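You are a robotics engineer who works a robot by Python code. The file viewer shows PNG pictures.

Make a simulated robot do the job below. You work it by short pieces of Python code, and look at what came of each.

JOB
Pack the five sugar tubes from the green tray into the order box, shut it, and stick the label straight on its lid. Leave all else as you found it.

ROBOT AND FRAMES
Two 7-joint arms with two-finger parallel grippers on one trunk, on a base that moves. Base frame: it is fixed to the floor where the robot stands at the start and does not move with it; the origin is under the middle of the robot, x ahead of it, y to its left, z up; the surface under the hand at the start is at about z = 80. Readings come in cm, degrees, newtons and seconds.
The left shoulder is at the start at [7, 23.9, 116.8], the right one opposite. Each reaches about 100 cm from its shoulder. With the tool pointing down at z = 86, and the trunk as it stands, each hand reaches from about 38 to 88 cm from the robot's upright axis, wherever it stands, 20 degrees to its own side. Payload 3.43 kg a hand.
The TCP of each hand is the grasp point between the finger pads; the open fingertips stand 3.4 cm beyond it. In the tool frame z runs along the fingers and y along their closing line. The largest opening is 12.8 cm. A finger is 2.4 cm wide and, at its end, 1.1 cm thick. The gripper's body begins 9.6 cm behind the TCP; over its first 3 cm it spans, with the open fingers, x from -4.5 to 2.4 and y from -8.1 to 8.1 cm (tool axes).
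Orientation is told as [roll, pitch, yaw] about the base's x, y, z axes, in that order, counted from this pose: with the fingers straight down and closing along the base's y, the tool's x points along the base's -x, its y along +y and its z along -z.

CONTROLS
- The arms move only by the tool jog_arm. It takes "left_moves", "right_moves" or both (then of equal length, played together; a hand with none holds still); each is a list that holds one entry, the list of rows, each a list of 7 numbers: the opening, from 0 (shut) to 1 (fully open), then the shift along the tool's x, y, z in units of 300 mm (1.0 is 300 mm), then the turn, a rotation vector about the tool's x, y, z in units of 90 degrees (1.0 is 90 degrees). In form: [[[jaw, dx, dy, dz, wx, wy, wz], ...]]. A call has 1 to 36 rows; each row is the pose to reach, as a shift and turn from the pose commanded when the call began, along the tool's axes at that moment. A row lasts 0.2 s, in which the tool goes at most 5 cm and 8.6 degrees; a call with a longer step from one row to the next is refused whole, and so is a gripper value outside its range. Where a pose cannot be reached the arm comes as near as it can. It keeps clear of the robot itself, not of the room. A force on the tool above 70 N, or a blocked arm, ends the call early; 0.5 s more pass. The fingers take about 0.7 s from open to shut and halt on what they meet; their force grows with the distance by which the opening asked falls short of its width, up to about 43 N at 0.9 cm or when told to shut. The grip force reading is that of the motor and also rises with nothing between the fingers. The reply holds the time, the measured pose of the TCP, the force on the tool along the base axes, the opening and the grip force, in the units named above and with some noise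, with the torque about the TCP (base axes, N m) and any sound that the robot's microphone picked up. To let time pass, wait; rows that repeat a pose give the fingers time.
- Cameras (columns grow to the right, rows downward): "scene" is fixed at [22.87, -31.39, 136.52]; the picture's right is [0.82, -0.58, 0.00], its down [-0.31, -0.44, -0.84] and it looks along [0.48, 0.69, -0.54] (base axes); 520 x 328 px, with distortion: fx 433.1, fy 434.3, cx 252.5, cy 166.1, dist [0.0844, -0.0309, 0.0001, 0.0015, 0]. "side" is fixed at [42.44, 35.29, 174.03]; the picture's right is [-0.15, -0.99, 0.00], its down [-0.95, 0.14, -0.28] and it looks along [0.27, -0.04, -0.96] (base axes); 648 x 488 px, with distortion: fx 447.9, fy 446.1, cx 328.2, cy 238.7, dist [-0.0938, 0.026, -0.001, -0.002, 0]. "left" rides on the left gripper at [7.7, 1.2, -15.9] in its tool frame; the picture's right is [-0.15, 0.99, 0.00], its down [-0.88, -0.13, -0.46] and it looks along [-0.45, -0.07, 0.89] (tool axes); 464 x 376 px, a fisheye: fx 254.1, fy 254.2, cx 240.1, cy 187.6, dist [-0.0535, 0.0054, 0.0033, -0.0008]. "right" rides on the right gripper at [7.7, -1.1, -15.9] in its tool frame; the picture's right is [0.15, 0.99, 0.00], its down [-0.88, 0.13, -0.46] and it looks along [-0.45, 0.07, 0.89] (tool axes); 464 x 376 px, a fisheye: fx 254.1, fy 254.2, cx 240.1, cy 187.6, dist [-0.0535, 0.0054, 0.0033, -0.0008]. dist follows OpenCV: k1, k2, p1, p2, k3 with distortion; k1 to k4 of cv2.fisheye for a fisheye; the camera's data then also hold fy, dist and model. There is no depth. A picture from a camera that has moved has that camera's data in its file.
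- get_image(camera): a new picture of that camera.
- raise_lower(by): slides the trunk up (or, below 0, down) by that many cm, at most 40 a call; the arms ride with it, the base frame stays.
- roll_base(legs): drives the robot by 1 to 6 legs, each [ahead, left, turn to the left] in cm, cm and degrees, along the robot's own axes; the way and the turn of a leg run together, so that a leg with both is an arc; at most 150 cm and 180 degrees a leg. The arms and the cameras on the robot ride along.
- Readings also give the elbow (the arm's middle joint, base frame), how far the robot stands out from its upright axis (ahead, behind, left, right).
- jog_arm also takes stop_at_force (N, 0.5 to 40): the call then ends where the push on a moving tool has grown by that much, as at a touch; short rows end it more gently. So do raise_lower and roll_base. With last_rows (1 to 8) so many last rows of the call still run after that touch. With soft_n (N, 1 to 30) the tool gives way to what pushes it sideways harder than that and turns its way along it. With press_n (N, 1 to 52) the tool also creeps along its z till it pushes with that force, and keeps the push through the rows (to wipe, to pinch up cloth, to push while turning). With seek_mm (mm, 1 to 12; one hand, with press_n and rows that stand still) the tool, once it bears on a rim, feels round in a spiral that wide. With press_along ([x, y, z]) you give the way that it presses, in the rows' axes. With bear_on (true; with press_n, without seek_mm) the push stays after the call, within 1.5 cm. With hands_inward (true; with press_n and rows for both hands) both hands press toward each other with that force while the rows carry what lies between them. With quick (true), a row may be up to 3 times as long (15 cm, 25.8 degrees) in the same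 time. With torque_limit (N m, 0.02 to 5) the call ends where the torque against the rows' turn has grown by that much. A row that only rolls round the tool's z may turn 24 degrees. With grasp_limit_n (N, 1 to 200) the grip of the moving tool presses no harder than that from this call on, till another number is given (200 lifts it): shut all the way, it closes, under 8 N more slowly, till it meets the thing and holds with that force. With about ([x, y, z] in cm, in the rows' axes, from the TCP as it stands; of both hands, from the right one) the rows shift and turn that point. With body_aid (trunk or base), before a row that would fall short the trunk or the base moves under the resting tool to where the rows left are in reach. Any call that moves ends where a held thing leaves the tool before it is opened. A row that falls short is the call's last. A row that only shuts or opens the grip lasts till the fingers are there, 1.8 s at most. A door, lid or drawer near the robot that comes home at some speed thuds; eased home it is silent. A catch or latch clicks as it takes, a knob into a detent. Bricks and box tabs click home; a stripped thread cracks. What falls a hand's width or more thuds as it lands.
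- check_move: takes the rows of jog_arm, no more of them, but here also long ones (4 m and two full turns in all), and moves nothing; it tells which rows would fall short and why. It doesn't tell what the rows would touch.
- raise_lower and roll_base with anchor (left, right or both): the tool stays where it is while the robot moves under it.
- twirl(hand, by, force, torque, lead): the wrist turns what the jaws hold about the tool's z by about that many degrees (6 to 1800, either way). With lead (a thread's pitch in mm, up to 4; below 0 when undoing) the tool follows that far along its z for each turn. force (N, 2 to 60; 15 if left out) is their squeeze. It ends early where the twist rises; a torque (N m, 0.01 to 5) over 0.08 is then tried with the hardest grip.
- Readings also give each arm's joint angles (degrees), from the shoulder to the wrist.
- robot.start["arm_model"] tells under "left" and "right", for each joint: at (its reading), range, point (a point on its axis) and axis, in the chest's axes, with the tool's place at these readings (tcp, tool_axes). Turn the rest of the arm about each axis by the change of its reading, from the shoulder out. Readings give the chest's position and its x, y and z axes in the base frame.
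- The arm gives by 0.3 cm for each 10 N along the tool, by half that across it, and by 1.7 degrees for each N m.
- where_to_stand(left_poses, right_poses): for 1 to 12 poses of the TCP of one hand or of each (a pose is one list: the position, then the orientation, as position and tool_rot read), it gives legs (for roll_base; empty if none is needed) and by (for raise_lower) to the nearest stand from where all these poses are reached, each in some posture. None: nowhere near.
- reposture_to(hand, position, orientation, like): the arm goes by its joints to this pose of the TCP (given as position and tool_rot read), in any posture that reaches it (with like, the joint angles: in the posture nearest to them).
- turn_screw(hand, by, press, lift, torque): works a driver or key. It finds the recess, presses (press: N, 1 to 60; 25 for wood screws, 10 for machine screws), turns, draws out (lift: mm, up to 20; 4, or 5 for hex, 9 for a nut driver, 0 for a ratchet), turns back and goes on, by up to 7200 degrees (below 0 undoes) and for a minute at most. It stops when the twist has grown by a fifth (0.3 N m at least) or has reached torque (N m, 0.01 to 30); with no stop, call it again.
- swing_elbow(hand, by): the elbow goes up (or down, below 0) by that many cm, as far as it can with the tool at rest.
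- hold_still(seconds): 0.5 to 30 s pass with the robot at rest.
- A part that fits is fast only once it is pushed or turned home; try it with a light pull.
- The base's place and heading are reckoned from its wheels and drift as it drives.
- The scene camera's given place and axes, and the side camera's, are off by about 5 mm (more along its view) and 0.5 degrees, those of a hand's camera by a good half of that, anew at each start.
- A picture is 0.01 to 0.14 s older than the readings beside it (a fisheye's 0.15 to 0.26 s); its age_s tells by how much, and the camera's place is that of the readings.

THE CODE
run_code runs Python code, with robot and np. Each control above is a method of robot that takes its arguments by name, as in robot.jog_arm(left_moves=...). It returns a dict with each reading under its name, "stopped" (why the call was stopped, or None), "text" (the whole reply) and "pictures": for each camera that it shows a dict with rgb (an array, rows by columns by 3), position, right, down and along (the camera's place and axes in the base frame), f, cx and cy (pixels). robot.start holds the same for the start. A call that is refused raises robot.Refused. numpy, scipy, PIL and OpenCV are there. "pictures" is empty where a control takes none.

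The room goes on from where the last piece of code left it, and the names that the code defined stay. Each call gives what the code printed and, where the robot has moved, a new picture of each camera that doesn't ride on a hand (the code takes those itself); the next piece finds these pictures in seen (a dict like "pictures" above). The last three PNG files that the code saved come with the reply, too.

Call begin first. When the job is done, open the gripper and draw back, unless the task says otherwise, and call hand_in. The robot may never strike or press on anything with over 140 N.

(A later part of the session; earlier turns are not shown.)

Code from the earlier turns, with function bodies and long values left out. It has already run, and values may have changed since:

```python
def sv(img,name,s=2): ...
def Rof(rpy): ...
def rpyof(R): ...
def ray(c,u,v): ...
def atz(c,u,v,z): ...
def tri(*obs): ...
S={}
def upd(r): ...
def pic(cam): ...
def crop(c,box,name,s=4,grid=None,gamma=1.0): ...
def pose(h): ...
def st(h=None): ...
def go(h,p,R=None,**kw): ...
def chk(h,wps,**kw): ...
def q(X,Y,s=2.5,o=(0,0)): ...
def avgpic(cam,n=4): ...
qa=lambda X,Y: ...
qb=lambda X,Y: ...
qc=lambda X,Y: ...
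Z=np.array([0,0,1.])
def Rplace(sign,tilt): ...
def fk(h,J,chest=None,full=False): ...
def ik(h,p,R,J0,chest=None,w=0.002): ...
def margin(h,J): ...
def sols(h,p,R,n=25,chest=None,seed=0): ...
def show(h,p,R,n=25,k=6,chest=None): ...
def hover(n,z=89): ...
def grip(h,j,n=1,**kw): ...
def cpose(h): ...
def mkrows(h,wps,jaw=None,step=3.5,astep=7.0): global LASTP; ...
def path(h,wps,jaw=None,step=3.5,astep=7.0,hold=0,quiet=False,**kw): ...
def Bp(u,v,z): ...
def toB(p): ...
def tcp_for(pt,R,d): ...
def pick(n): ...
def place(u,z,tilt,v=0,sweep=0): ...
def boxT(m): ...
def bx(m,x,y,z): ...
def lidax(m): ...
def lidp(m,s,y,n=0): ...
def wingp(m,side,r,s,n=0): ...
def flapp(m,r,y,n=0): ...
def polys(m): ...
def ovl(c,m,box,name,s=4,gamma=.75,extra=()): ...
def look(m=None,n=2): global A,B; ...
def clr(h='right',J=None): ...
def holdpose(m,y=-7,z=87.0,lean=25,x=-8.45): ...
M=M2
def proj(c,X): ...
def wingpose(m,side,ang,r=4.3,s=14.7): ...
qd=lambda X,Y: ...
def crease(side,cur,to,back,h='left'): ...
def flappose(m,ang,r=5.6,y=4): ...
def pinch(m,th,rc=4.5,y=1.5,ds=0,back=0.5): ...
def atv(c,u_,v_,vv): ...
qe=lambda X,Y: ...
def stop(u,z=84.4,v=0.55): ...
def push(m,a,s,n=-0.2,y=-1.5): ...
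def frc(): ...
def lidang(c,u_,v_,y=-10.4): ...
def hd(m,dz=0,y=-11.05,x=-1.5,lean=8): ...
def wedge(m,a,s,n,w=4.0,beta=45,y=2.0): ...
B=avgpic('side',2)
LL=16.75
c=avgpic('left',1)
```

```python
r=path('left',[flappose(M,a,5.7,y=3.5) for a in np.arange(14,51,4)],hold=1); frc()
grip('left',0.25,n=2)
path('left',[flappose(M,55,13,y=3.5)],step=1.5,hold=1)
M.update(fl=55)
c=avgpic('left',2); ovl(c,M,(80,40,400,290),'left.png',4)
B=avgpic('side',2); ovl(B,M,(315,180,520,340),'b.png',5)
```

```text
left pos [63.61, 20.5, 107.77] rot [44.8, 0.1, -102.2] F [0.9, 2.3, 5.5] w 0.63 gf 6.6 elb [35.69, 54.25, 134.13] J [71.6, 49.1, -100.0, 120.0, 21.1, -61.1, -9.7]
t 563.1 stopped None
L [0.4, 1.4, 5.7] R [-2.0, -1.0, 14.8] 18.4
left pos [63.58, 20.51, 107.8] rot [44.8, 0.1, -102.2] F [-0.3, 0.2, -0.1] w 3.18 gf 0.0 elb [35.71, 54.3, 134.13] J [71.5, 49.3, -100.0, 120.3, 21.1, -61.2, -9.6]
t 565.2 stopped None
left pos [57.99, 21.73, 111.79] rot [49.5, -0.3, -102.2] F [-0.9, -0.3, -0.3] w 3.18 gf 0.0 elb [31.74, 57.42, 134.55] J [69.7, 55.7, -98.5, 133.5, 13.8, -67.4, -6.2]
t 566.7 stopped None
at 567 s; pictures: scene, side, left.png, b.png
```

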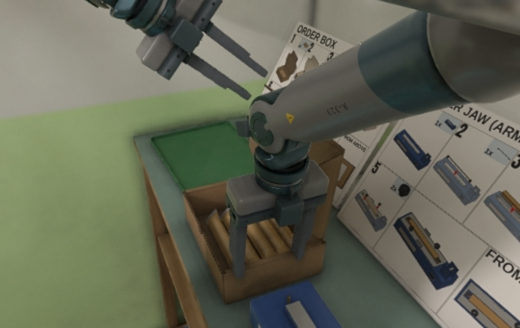

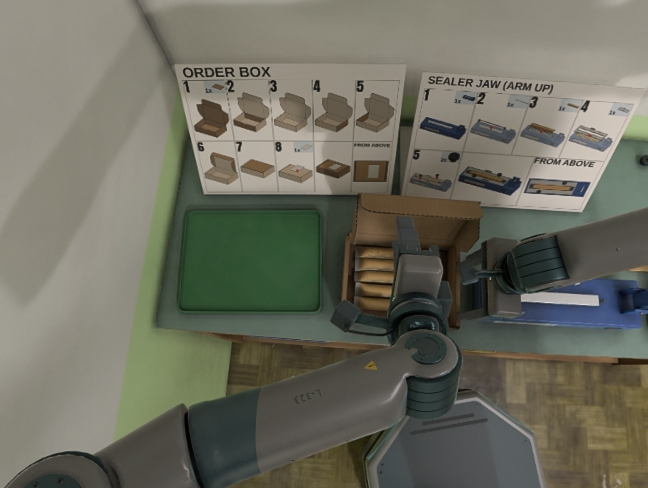

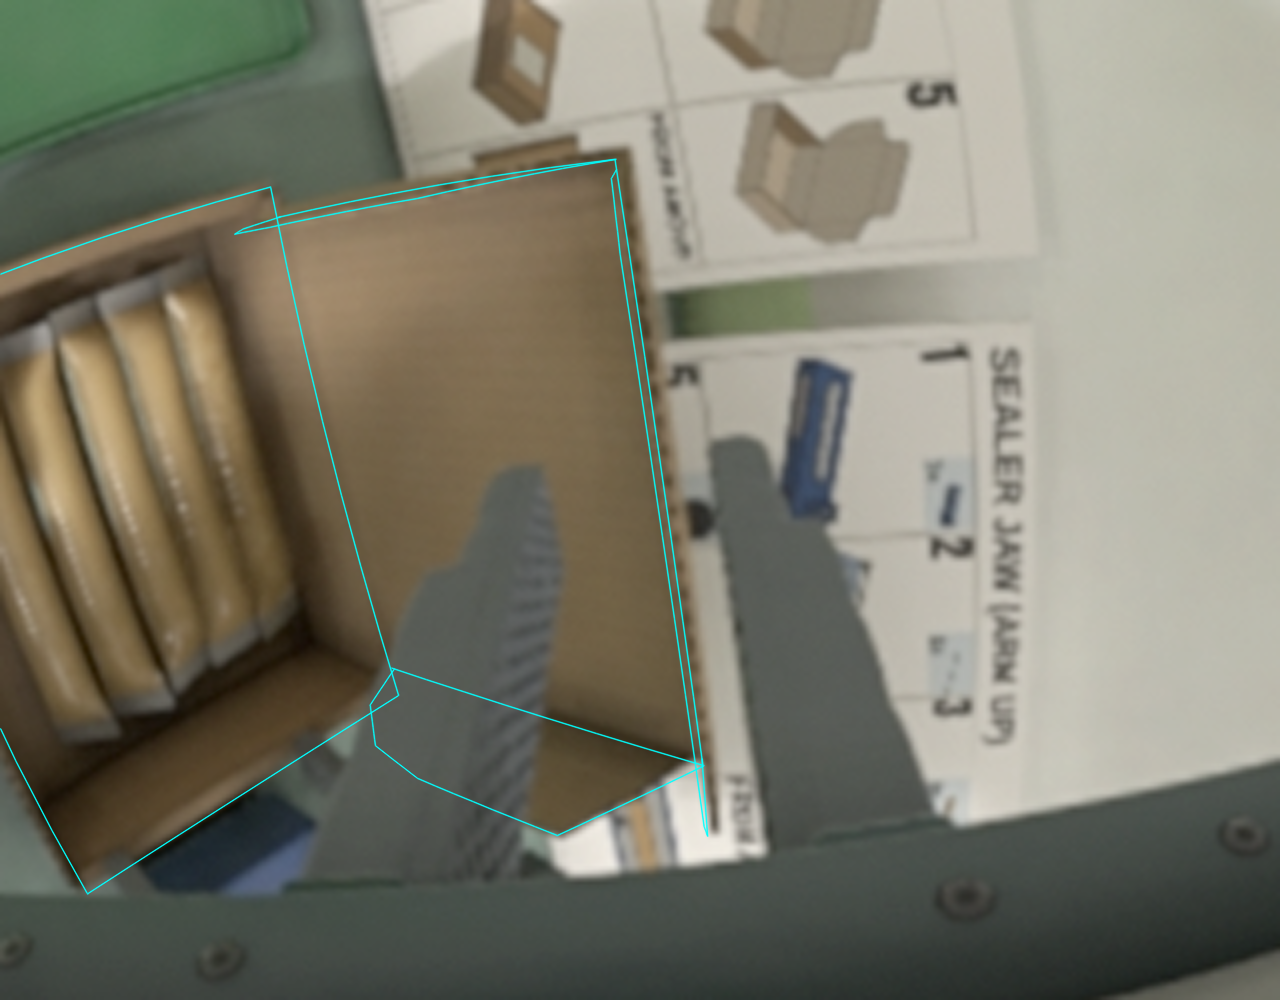

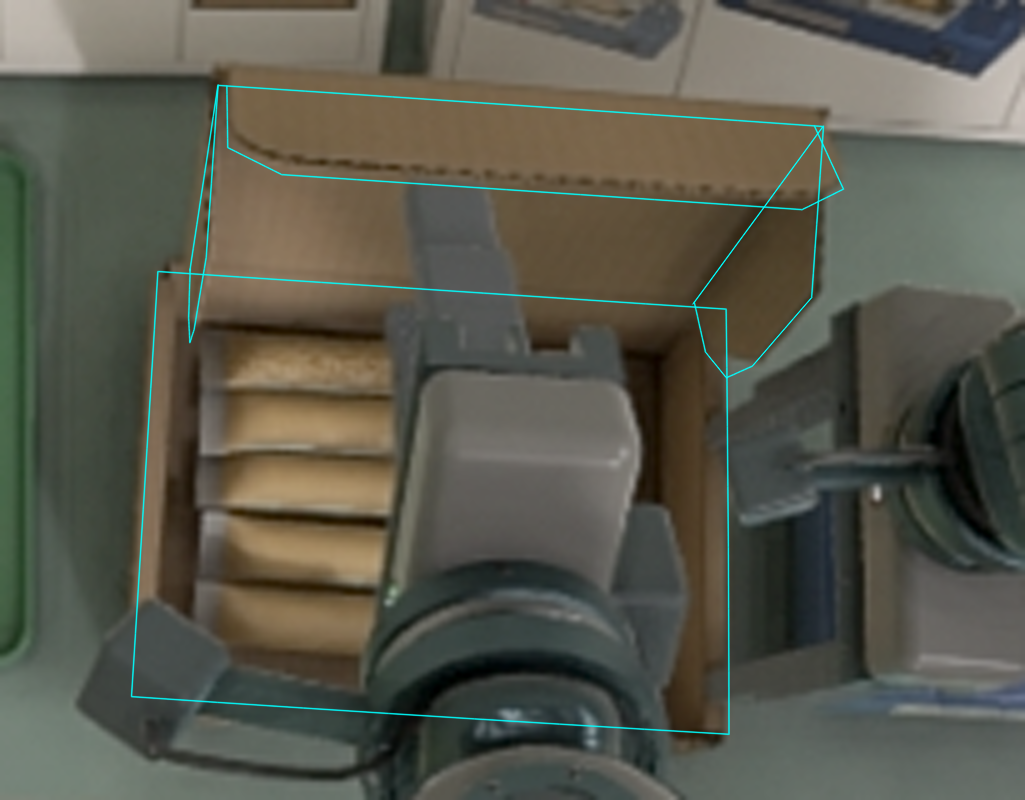

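```python
M.update(lid=96.7,fl=54)
def wedge2(m,a,th,gam,r=3.2,gap=0.0,ds=0,y=2.0):
    t=np.radians(th); sf=LL+r*np.cos(t)+.15*np.sin(t)+ds; nf=r*np.sin(t)-.15*np.cos(t)
    w=(nf+.15+gap)/np.cos(np.radians(gam))
    return wedge(m,a,sf,nf,w,a+gam,y)
a0=96.7
p,R,j=wedge2(M,a0,90,-3,gap=.8,ds=6.5)
path('left',[(flappose(M,40,15,y=3)[0]+[0,0,1.5],flappose(M,30)[1]),(p,R)],jaw=j,step=2,astep=5,hold=2,quiet=True)
c=avgpic('left',1); ovl(c,M,(80,40,400,290),'a.png',3)
path('left',[wedge2(M,a0,90,-3,gap=.8,ds=d) for d in np.arange(5.5,-.1,-.5)],hold=1,stop_at_force=9); frc()
c=avgpic('left',1); ovl(c,dict(M,fl=90),(80,0,400,290),'b.png',3)
```

```text
left pos [66.87, 18.09, 107.2] rot [-4.0, 0.1, -102.5] F [0.8, 1.9, 2.2] w 4.18 gf 0.2 elb [45.44, 41.87, 138.79] J [81.3, 28.9, -97.5, 80.4, 86.7, -80.3, -50.3]
t 572.7 stopped None
L [-0.5, 0.6, 1.8] R [0.1, -0.1, 14.4] 18.6
at 573 s; pictures: scene, side, a.png, b.png
```

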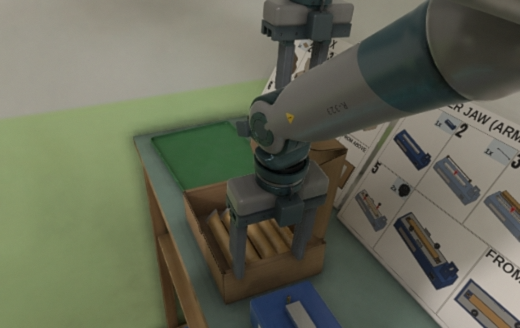

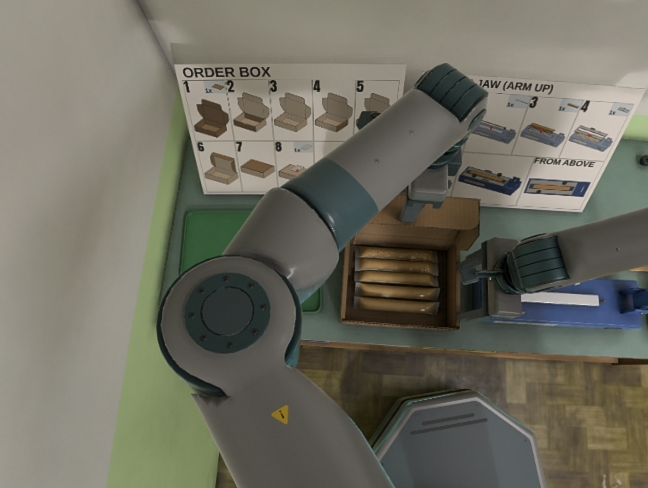

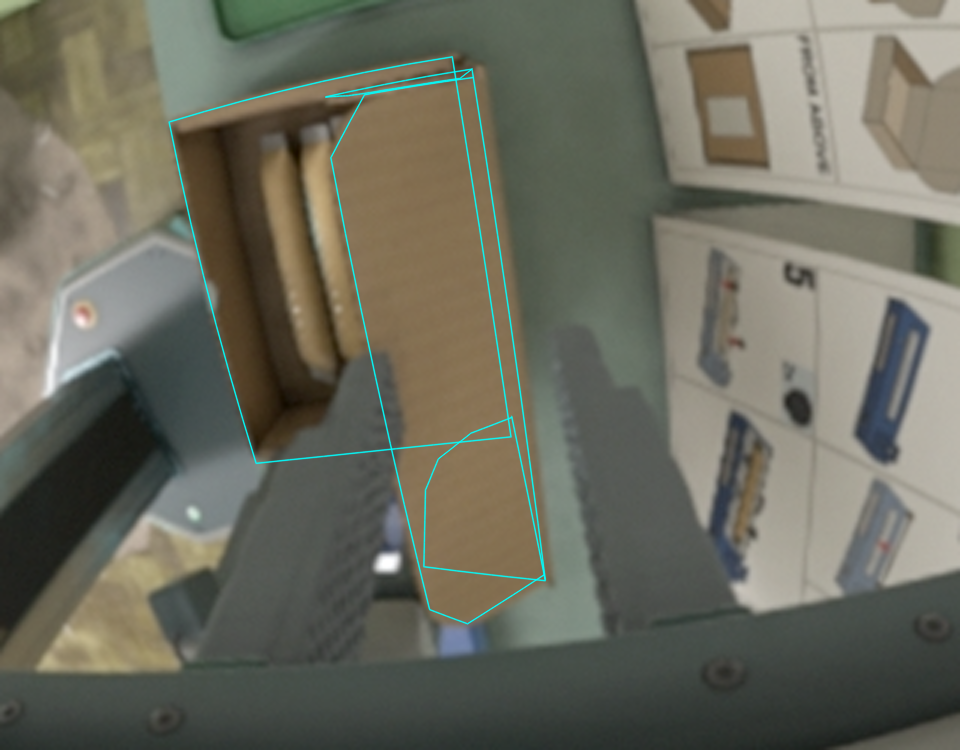

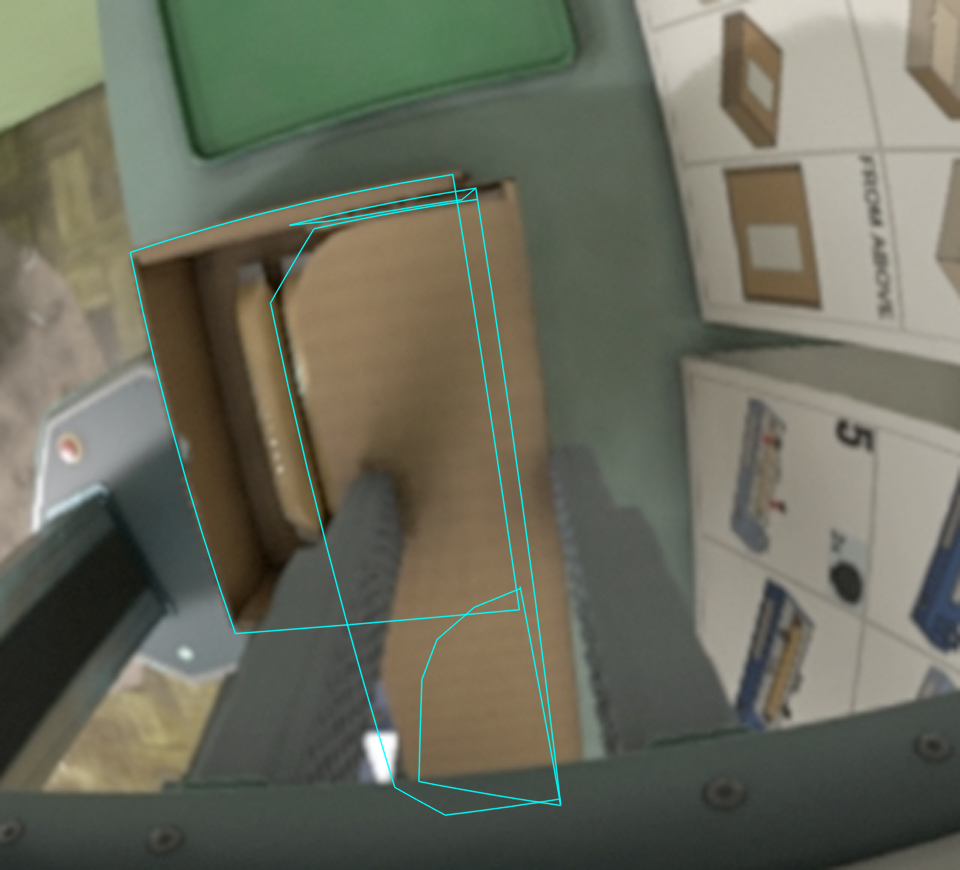

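```python
path('left',[wedge2(M,99,92,-3,r=3.85,gap=.7)]*2+[wedge2(M,a,th,g,r=3.85,gap=.7) for a,th,g in zip(np.linspace(98,88,8),np.linspace(92,97,8),np.linspace(-2,14,8))],hold=1,stop_at_force=9); frc()
c=avgpic('left',1); ovl(c,dict(M,fl=97,lid=88),(80,0,400,290),'a.png',3)
path('left',[wedge2(M,a,th,g,r=r_,gap=gp) for a,th,g,r_,gp in zip(np.linspace(86,55,17),np.linspace(97,100,17),np.linspace(15,25,17),np.linspace(3.85,3.2,17),np.linspace(.5,.1,17))],hold=2,stop_at_force=9); frc()
c=avgpic('left',1); ovl(c,dict(M,fl=100,lid=55),(80,0,400,290),'b.png',3)
c=avgpic('right',1); ovl(c,None,(0,0,464,300),'right.png',2)
```

```text
left pos [64.36, 18.79, 106.03] rot [-12.3, 0.0, -102.4] F [-1.8, -0.4, 2.1] w 4.74 gf 0.3 elb [45.59, 40.8, 138.18] J [80.2, 27.3, -98.5, 76.8, 91.7, -85.0, -52.8]
t 575.8 stopped None
L [-0.4, 0.0, 2.3] R [-0.4, -0.7, 14.6] 18.8
left pos [55.36, 20.81, 102.16] rot [9.9, 0.2, -102.5] F [-1.8, 1.7, 3.0] w 3.92 gf 1.2 elb [38.87, 51.36, 136.23] J [74.7, 43.6, -102.2, 112.9, 60.7, -69.6, -26.2]
t 581.1 stopped None
L [-1.0, 1.2, 2.6] R [-0.2, -0.7, 12.5] 18.8
at 582 s; pictures: scene, side, a.png, b.png, right.png
```

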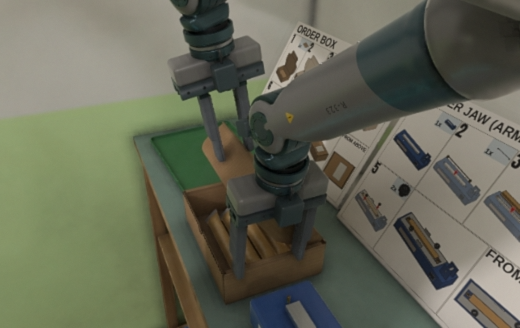

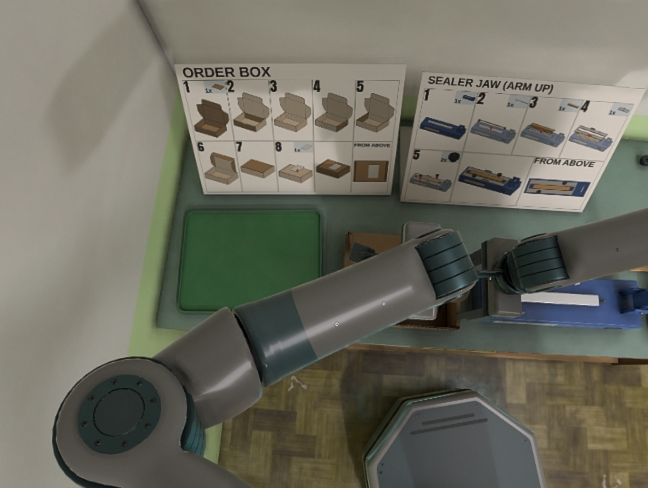

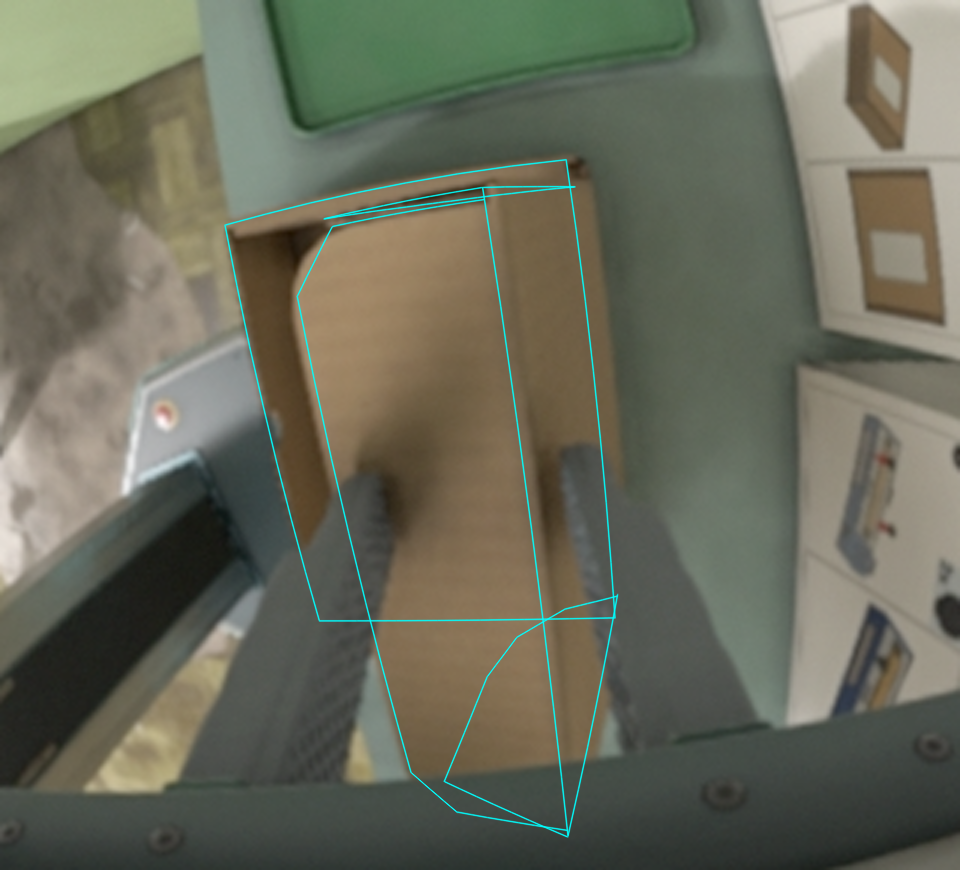

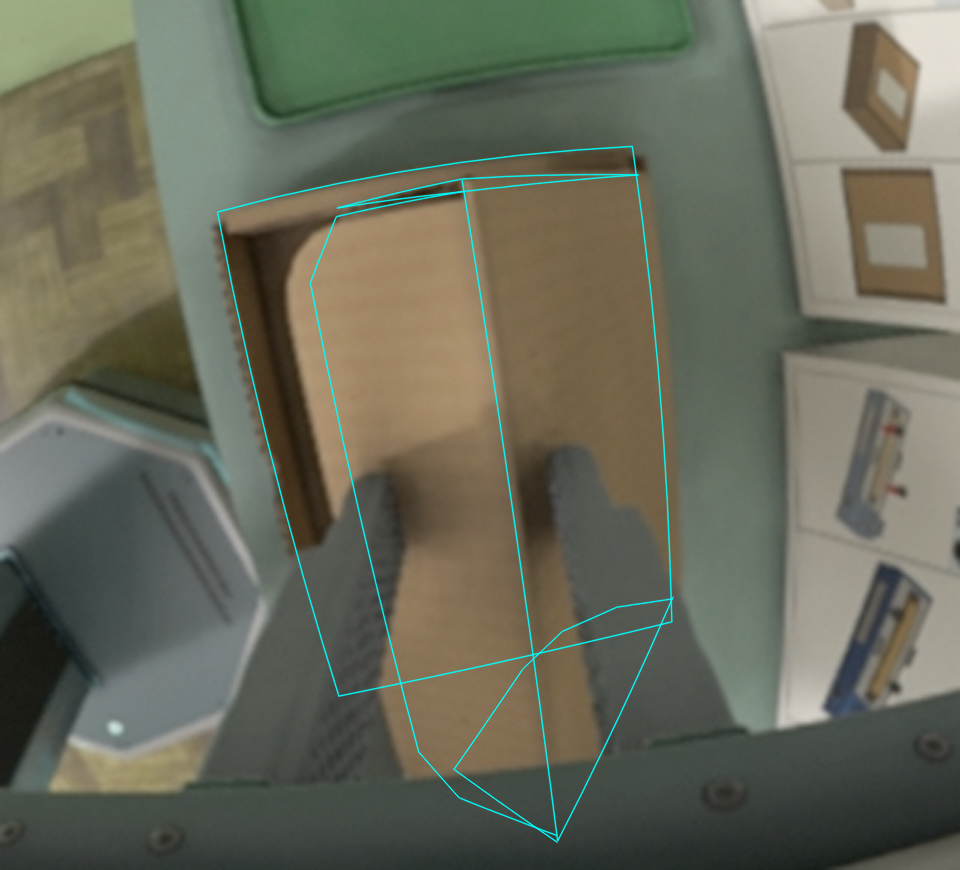

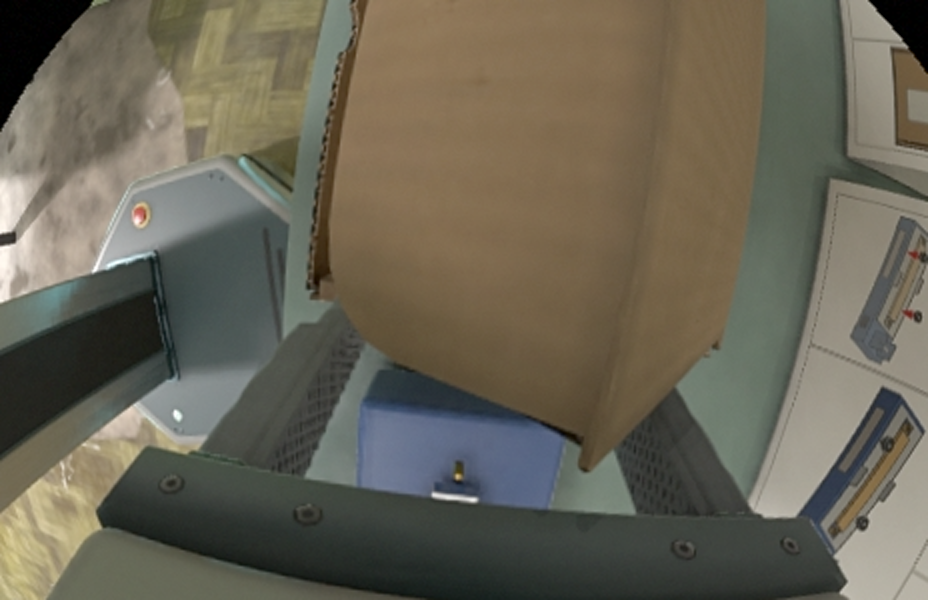

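```python
path('left',[wedge2(M,a,th,25,gap=.1) for a,th in zip(np.linspace(53,25,19),np.linspace(100,110,19))],hold=2,stop_at_force=7); frc()
c=avgpic('left',2); ovl(c,dict(M,fl=102,lid=25),(120,0,360,290),'b.png',4)
c=avgpic('right',2); ovl(c,None,(60,0,300,200),'right.png',4)
A=avgpic('scene',2); ovl(A,None,(160,140,300,310),'a.png',6)
```

```text
left pos [49.54, 21.97, 94.48] rot [40.2, 0.0, -102.5] F [-2.0, -1.8, 1.7] w 3.67 gf 3.3 elb [28.86, 55.43, 126.44] J [50.5, 51.8, -103.6, 123.4, -1.1, -62.9, -0.9]
t 586.2 stopped None
L [-1.6, -1.9, 0.5] R [-1.0, 0.3, 12.3] 18.9
at 587 s; pictures: scene, side, b.png, right.png, a.png
```

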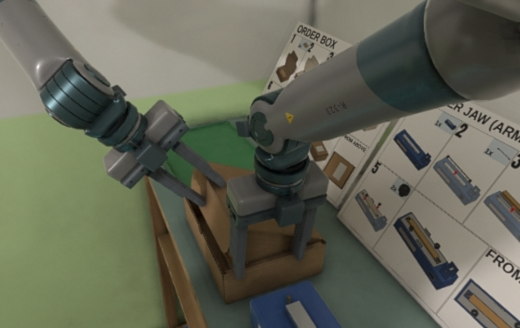

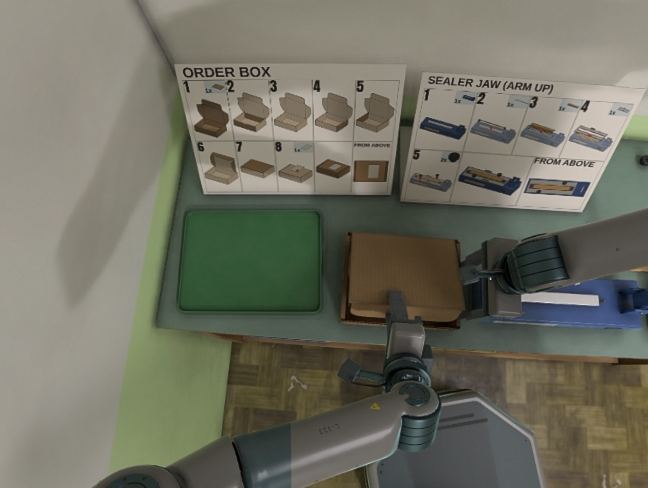

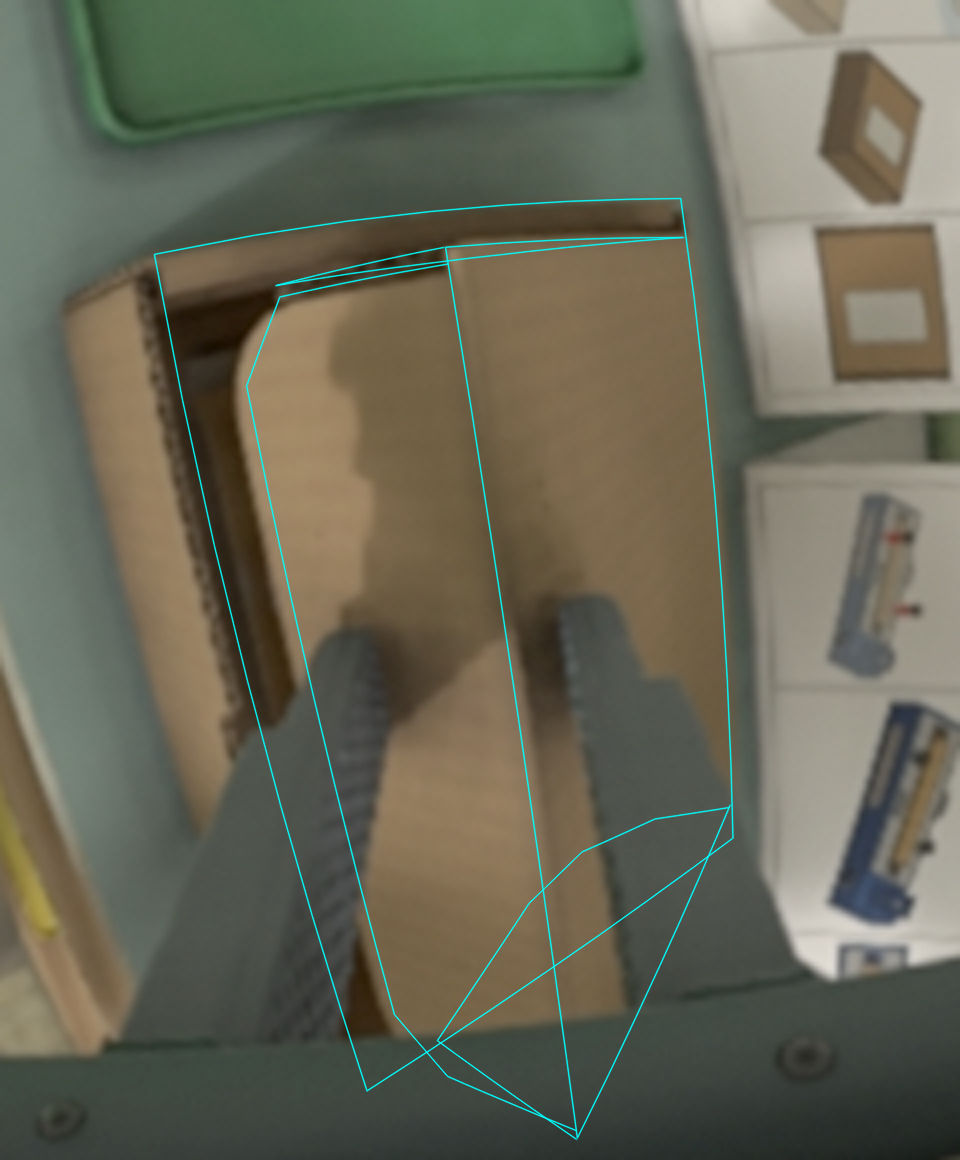

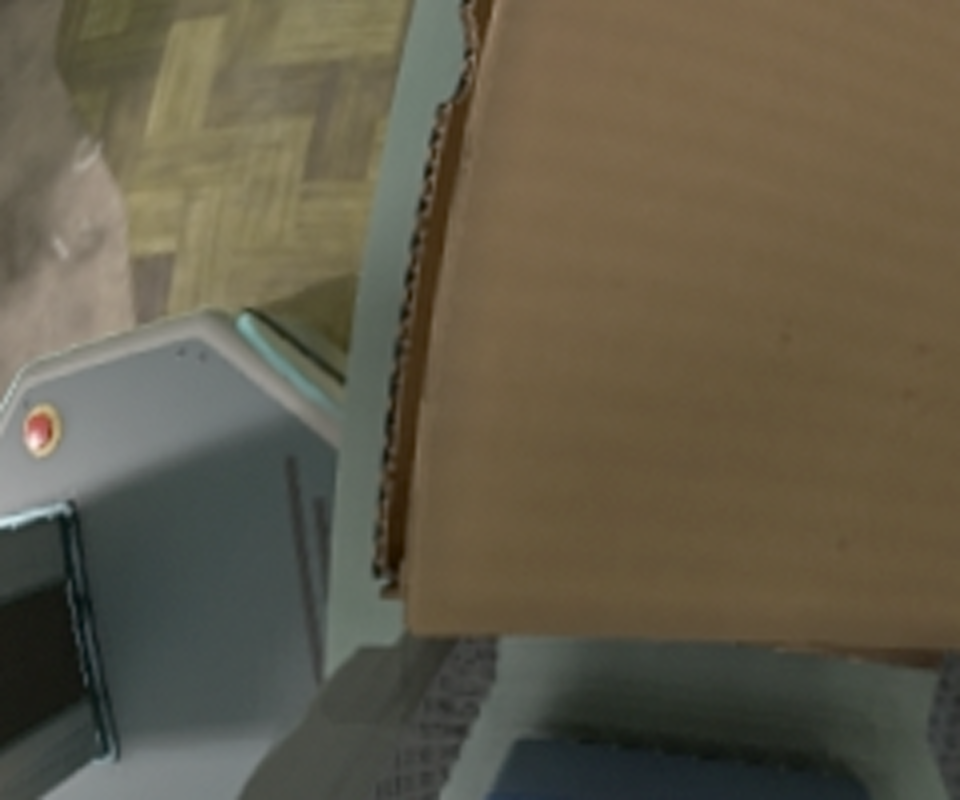

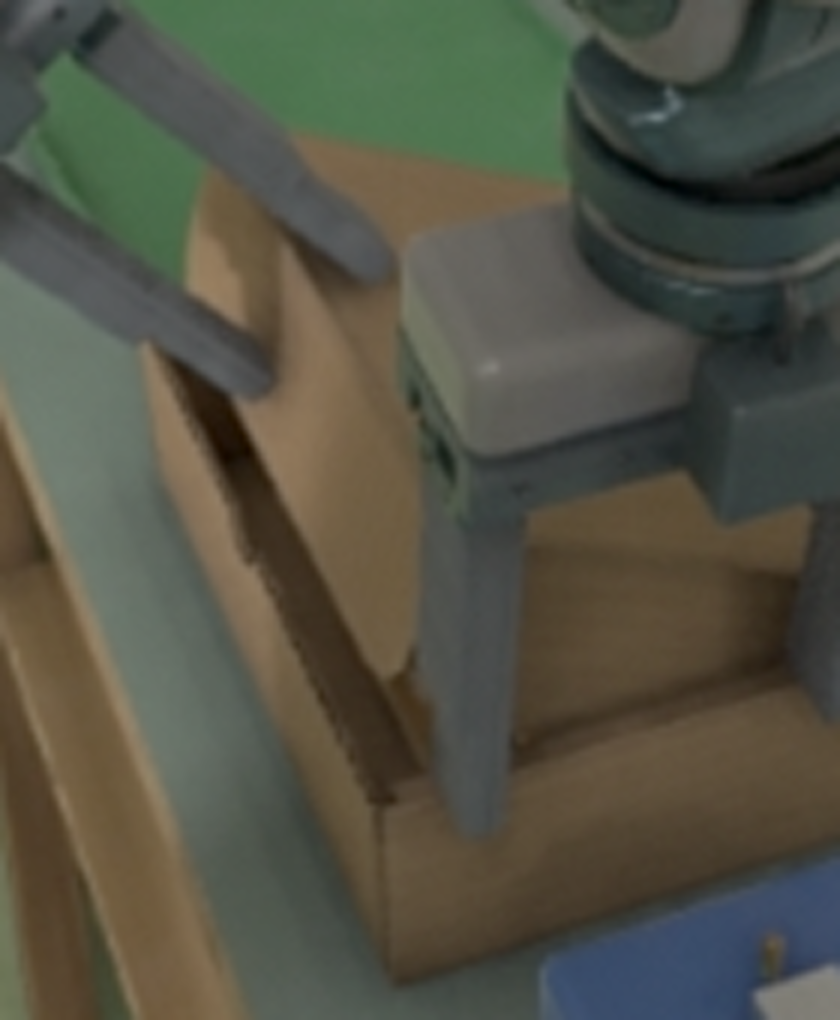

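```python
path('left',[wedge2(M,a,111,25,gap=.1) for a in np.arange(24,14.5,-1)],hold=2,stop_at_force=5); frc()
c=avgpic('left',2); ovl(c,dict(M,fl=102,lid=15.5),(120,0,360,290),'b.png',4)
c=avgpic('right',2); ovl(c,None,(60,0,300,200),'right.png',4)
A=avgpic('scene',2); ovl(A,None,(160,140,300,310),'a.png',6)
```

```text
left pos [48.69, 22.21, 91.49] rot [49.9, -0.2, -102.6] F [-2.6, -0.4, 0.7] w 3.66 gf 1.2 elb [25.96, 55.27, 123.14] J [42.2, 51.3, -103.7, 119.0, -21.6, -61.5, 8.4]
t 589.5 stopped None
L [-2.4, 0.4, 0.7] R [1.1, -1.4, 13.4] 18.8
at 590 s; pictures: scene, side, b.png, right.png, a.png
```

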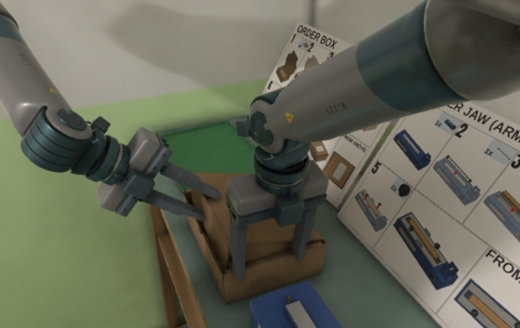

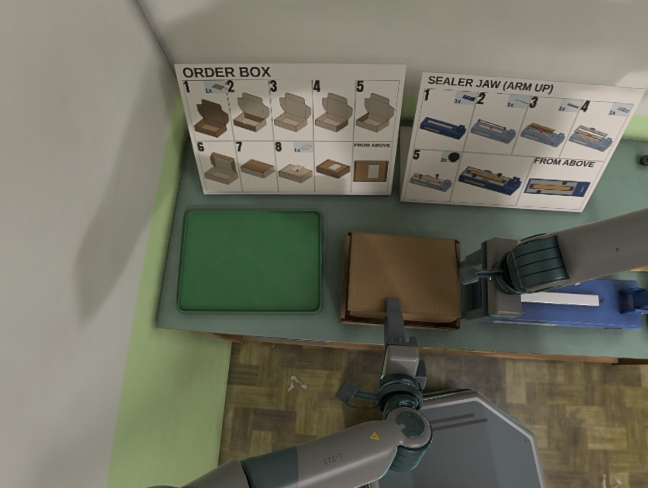

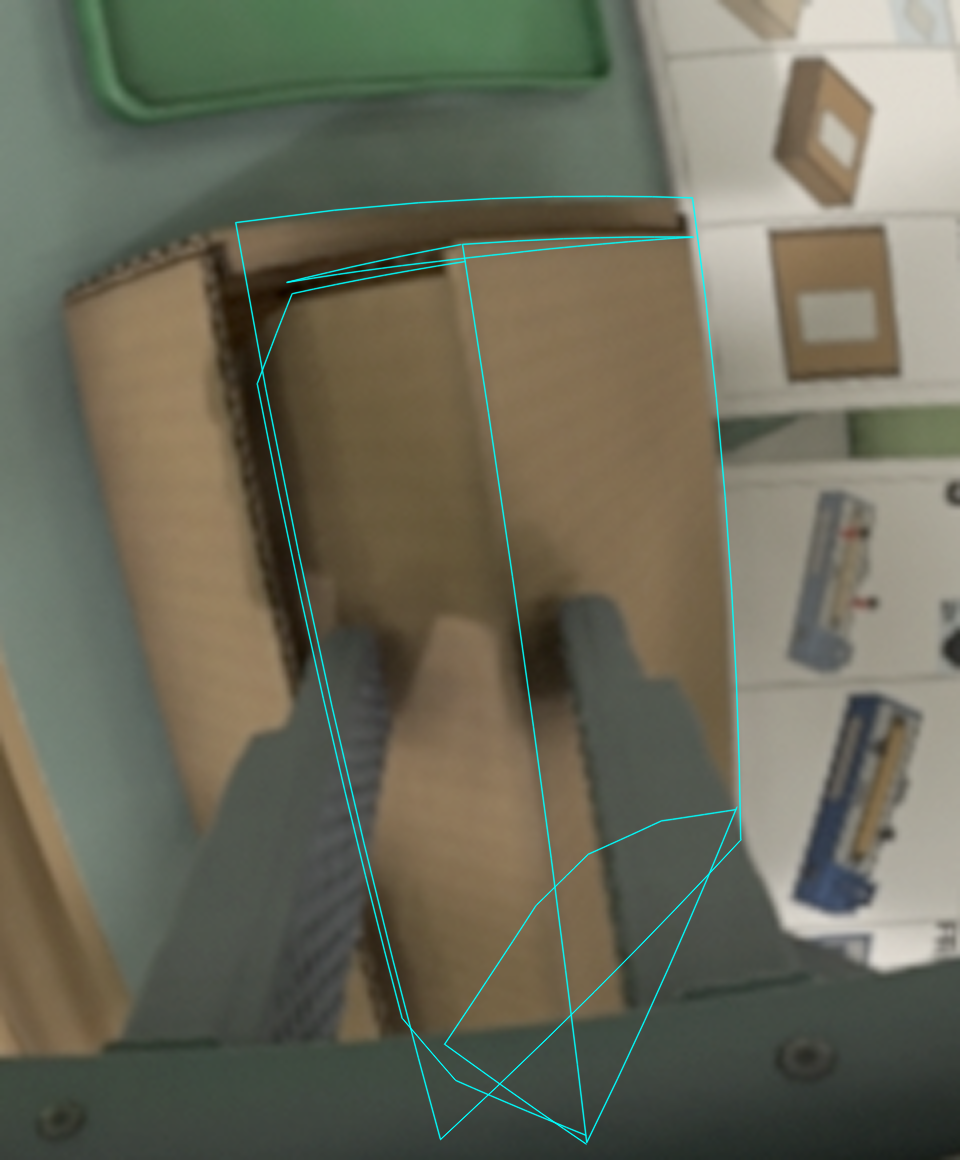

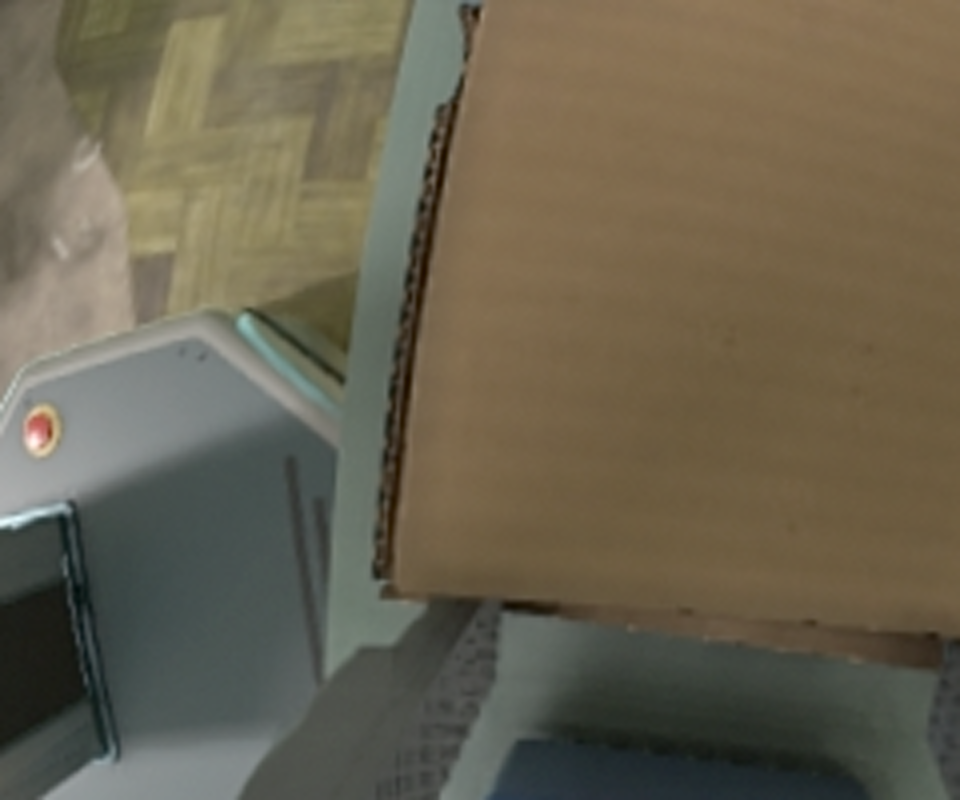

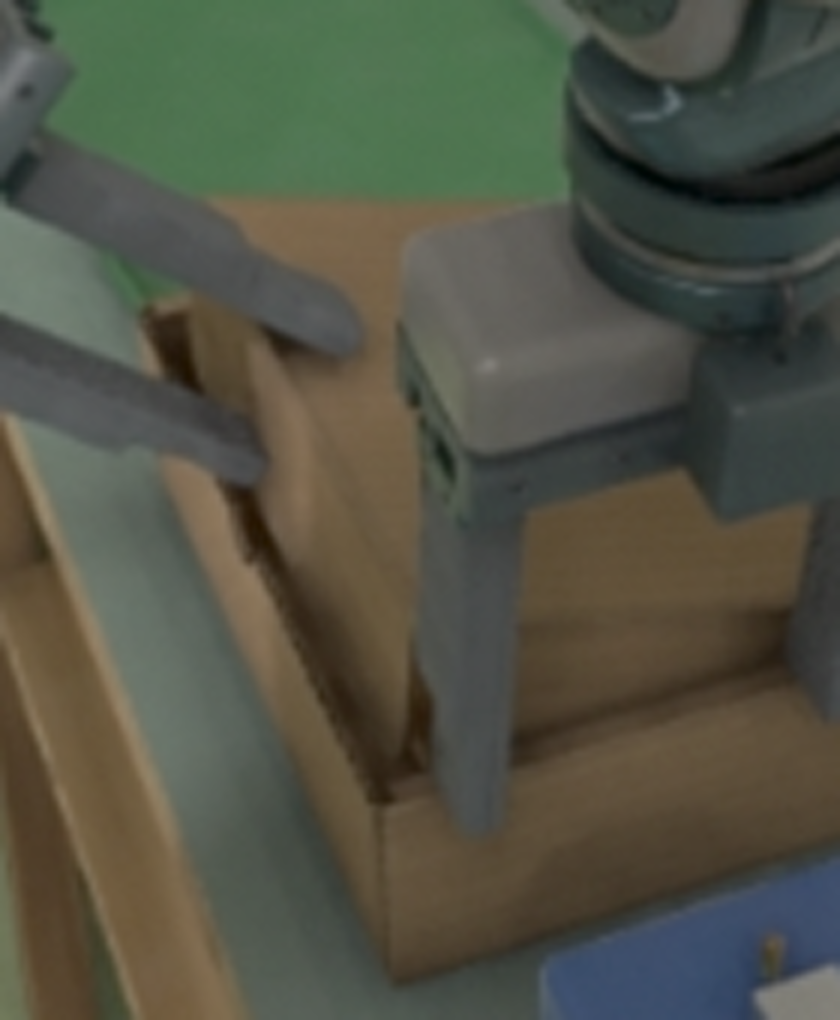

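```python
def aboutQ(m,a,beta,s=14.2,n=-.25,w=3.63,y=2.0):
    o,ex,ey=boxT(m); b=np.radians(beta); z=ex*np.cos(b)-Z*np.sin(b); yy=np.cross(z,ey)
    return lidp(dict(m,lid=a),s,y,n)-w/2*yy-3.4*z,np.c_[ey,yy,z],w/12.82
path('left',[aboutQ(M,a,b) for a,b in zip(np.linspace(14.7,12,10),np.linspace(43,70,10))],hold=1,stop_at_force=7); frc()
A=avgpic('scene',1); ovl(A,None,(160,140,300,310),'b.png',5)
path('left',[aboutQ(M,a,b) for a,b in zip(np.linspace(11,0.5,12),np.linspace(73,96,12))],hold=1,stop_at_force=9); frc()
A=avgpic('scene',1); ovl(A,None,(160,140,300,310),'a.png',5)
c=avgpic('right',1); ovl(c,None,(60,0,400,200),'right.png',3)
```

```text
left pos [49.57, 22.17, 92.65] rot [20.0, 0.1, -102.5] F [-0.3, -0.4, 0.5] w 3.64 gf 0.2 elb [34.09, 53.6, 129.79] J [61.7, 47.4, -107.4, 117.8, 31.2, -61.9, -12.2]
t 592.5 stopped None
L [0.0, -0.4, 0.7] R [0.4, -1.2, 13.2] 18.7
left pos [50.41, 21.82, 90.79] rot [-5.8, 0.2, -102.6] F [-0.3, 1.2, 1.8] w 3.64 gf 0.1 elb [40.29, 47.65, 131.26] J [69.1, 37.8, -109.4, 99.7, 71.0, -65.8, -34.1]
t 596.0 stopped None
L [0.9, 0.5, 2.0] R [-1.1, -0.7, 12.6] 18.8
at 597 s; pictures: scene, side, b.png, a.png, right.png
```

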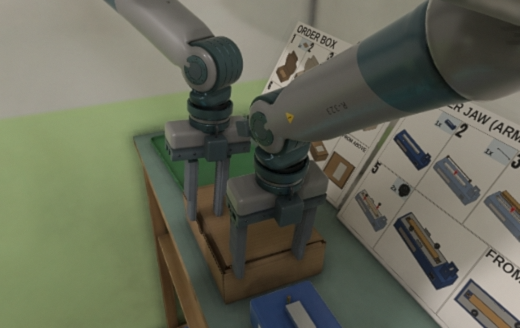

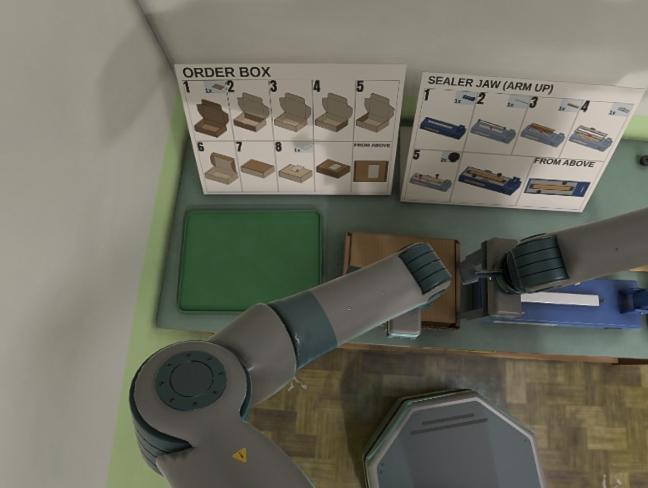

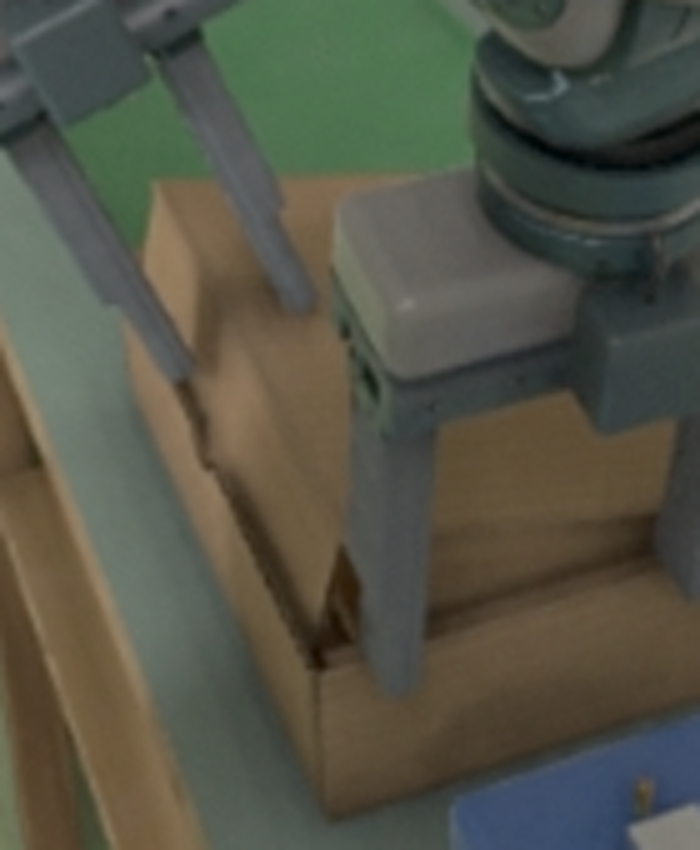

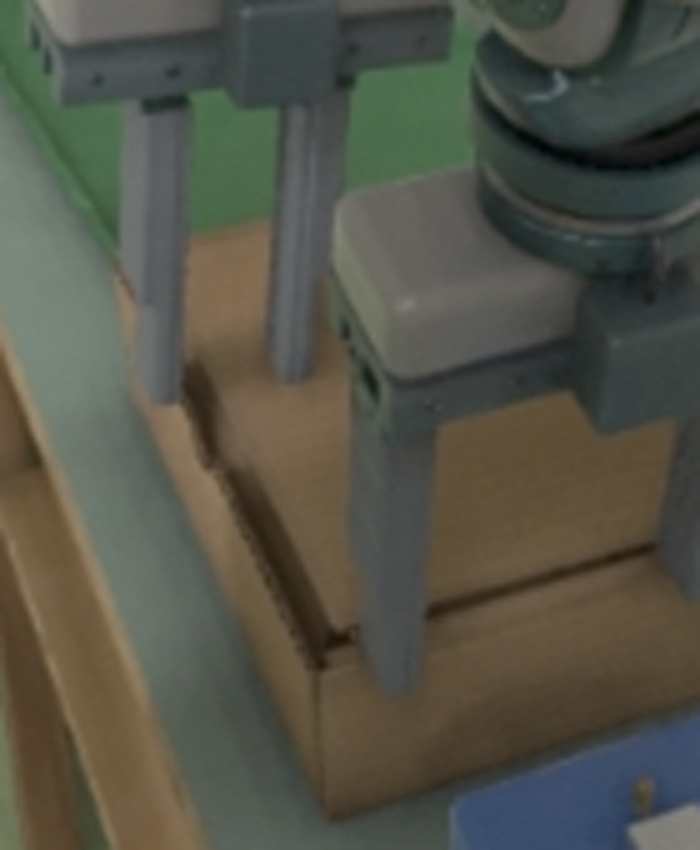

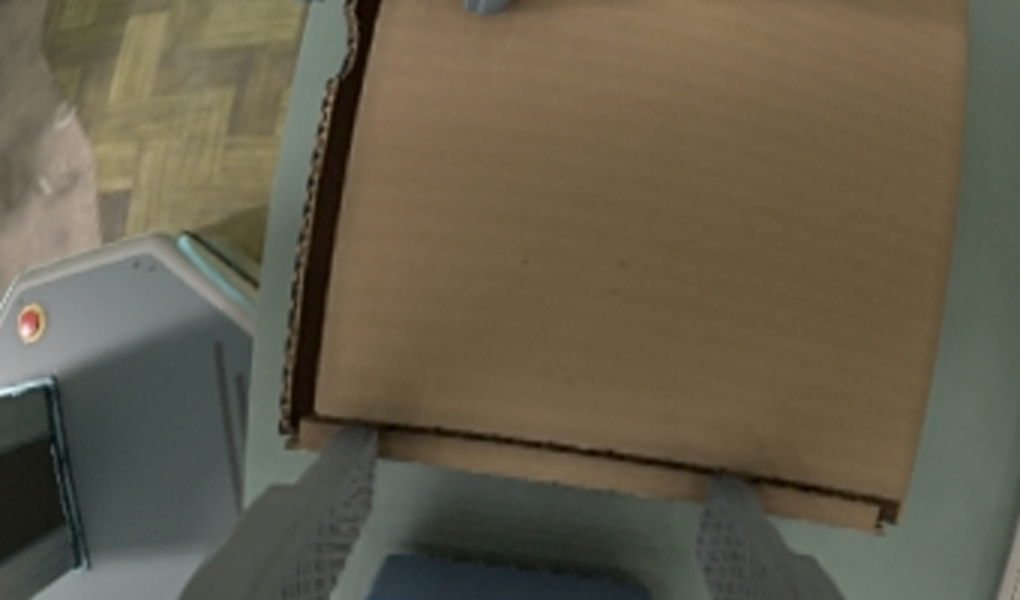

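```python
p,R=cpose('left')
path('left',[(p+[0,0,2],R),(p+[0,0,7],R)],step=.5,hold=1); frc()
r=upd(robot.hold_still(seconds=3))
A=avgpic('scene',2); ovl(A,None,(160,140,340,310),'a.png',5)
c=avgpic('right',1); ovl(c,None,(60,0,400,200),'right.png',3)
c=avgpic('left',1); ovl(c,dict(M,lid=0,fl=90),(60,0,400,290),'left.png',3)
```

```text
left pos [50.51, 21.8, 97.76] rot [-5.8, 0.1, -102.7] F [0.4, 0.3, 0.5] w 3.64 gf 0.1 elb [40.02, 49.37, 134.95] J [74.4, 40.7, -106.9, 107.0, 74.5, -71.5, -32.3]
t 599.8 stopped None
L [-0.2, -0.7, 0.0] R [0.1, -1.2, 13.3] 18.8
at 603 s; pictures: scene, side, a.png, right.png, left.png
```

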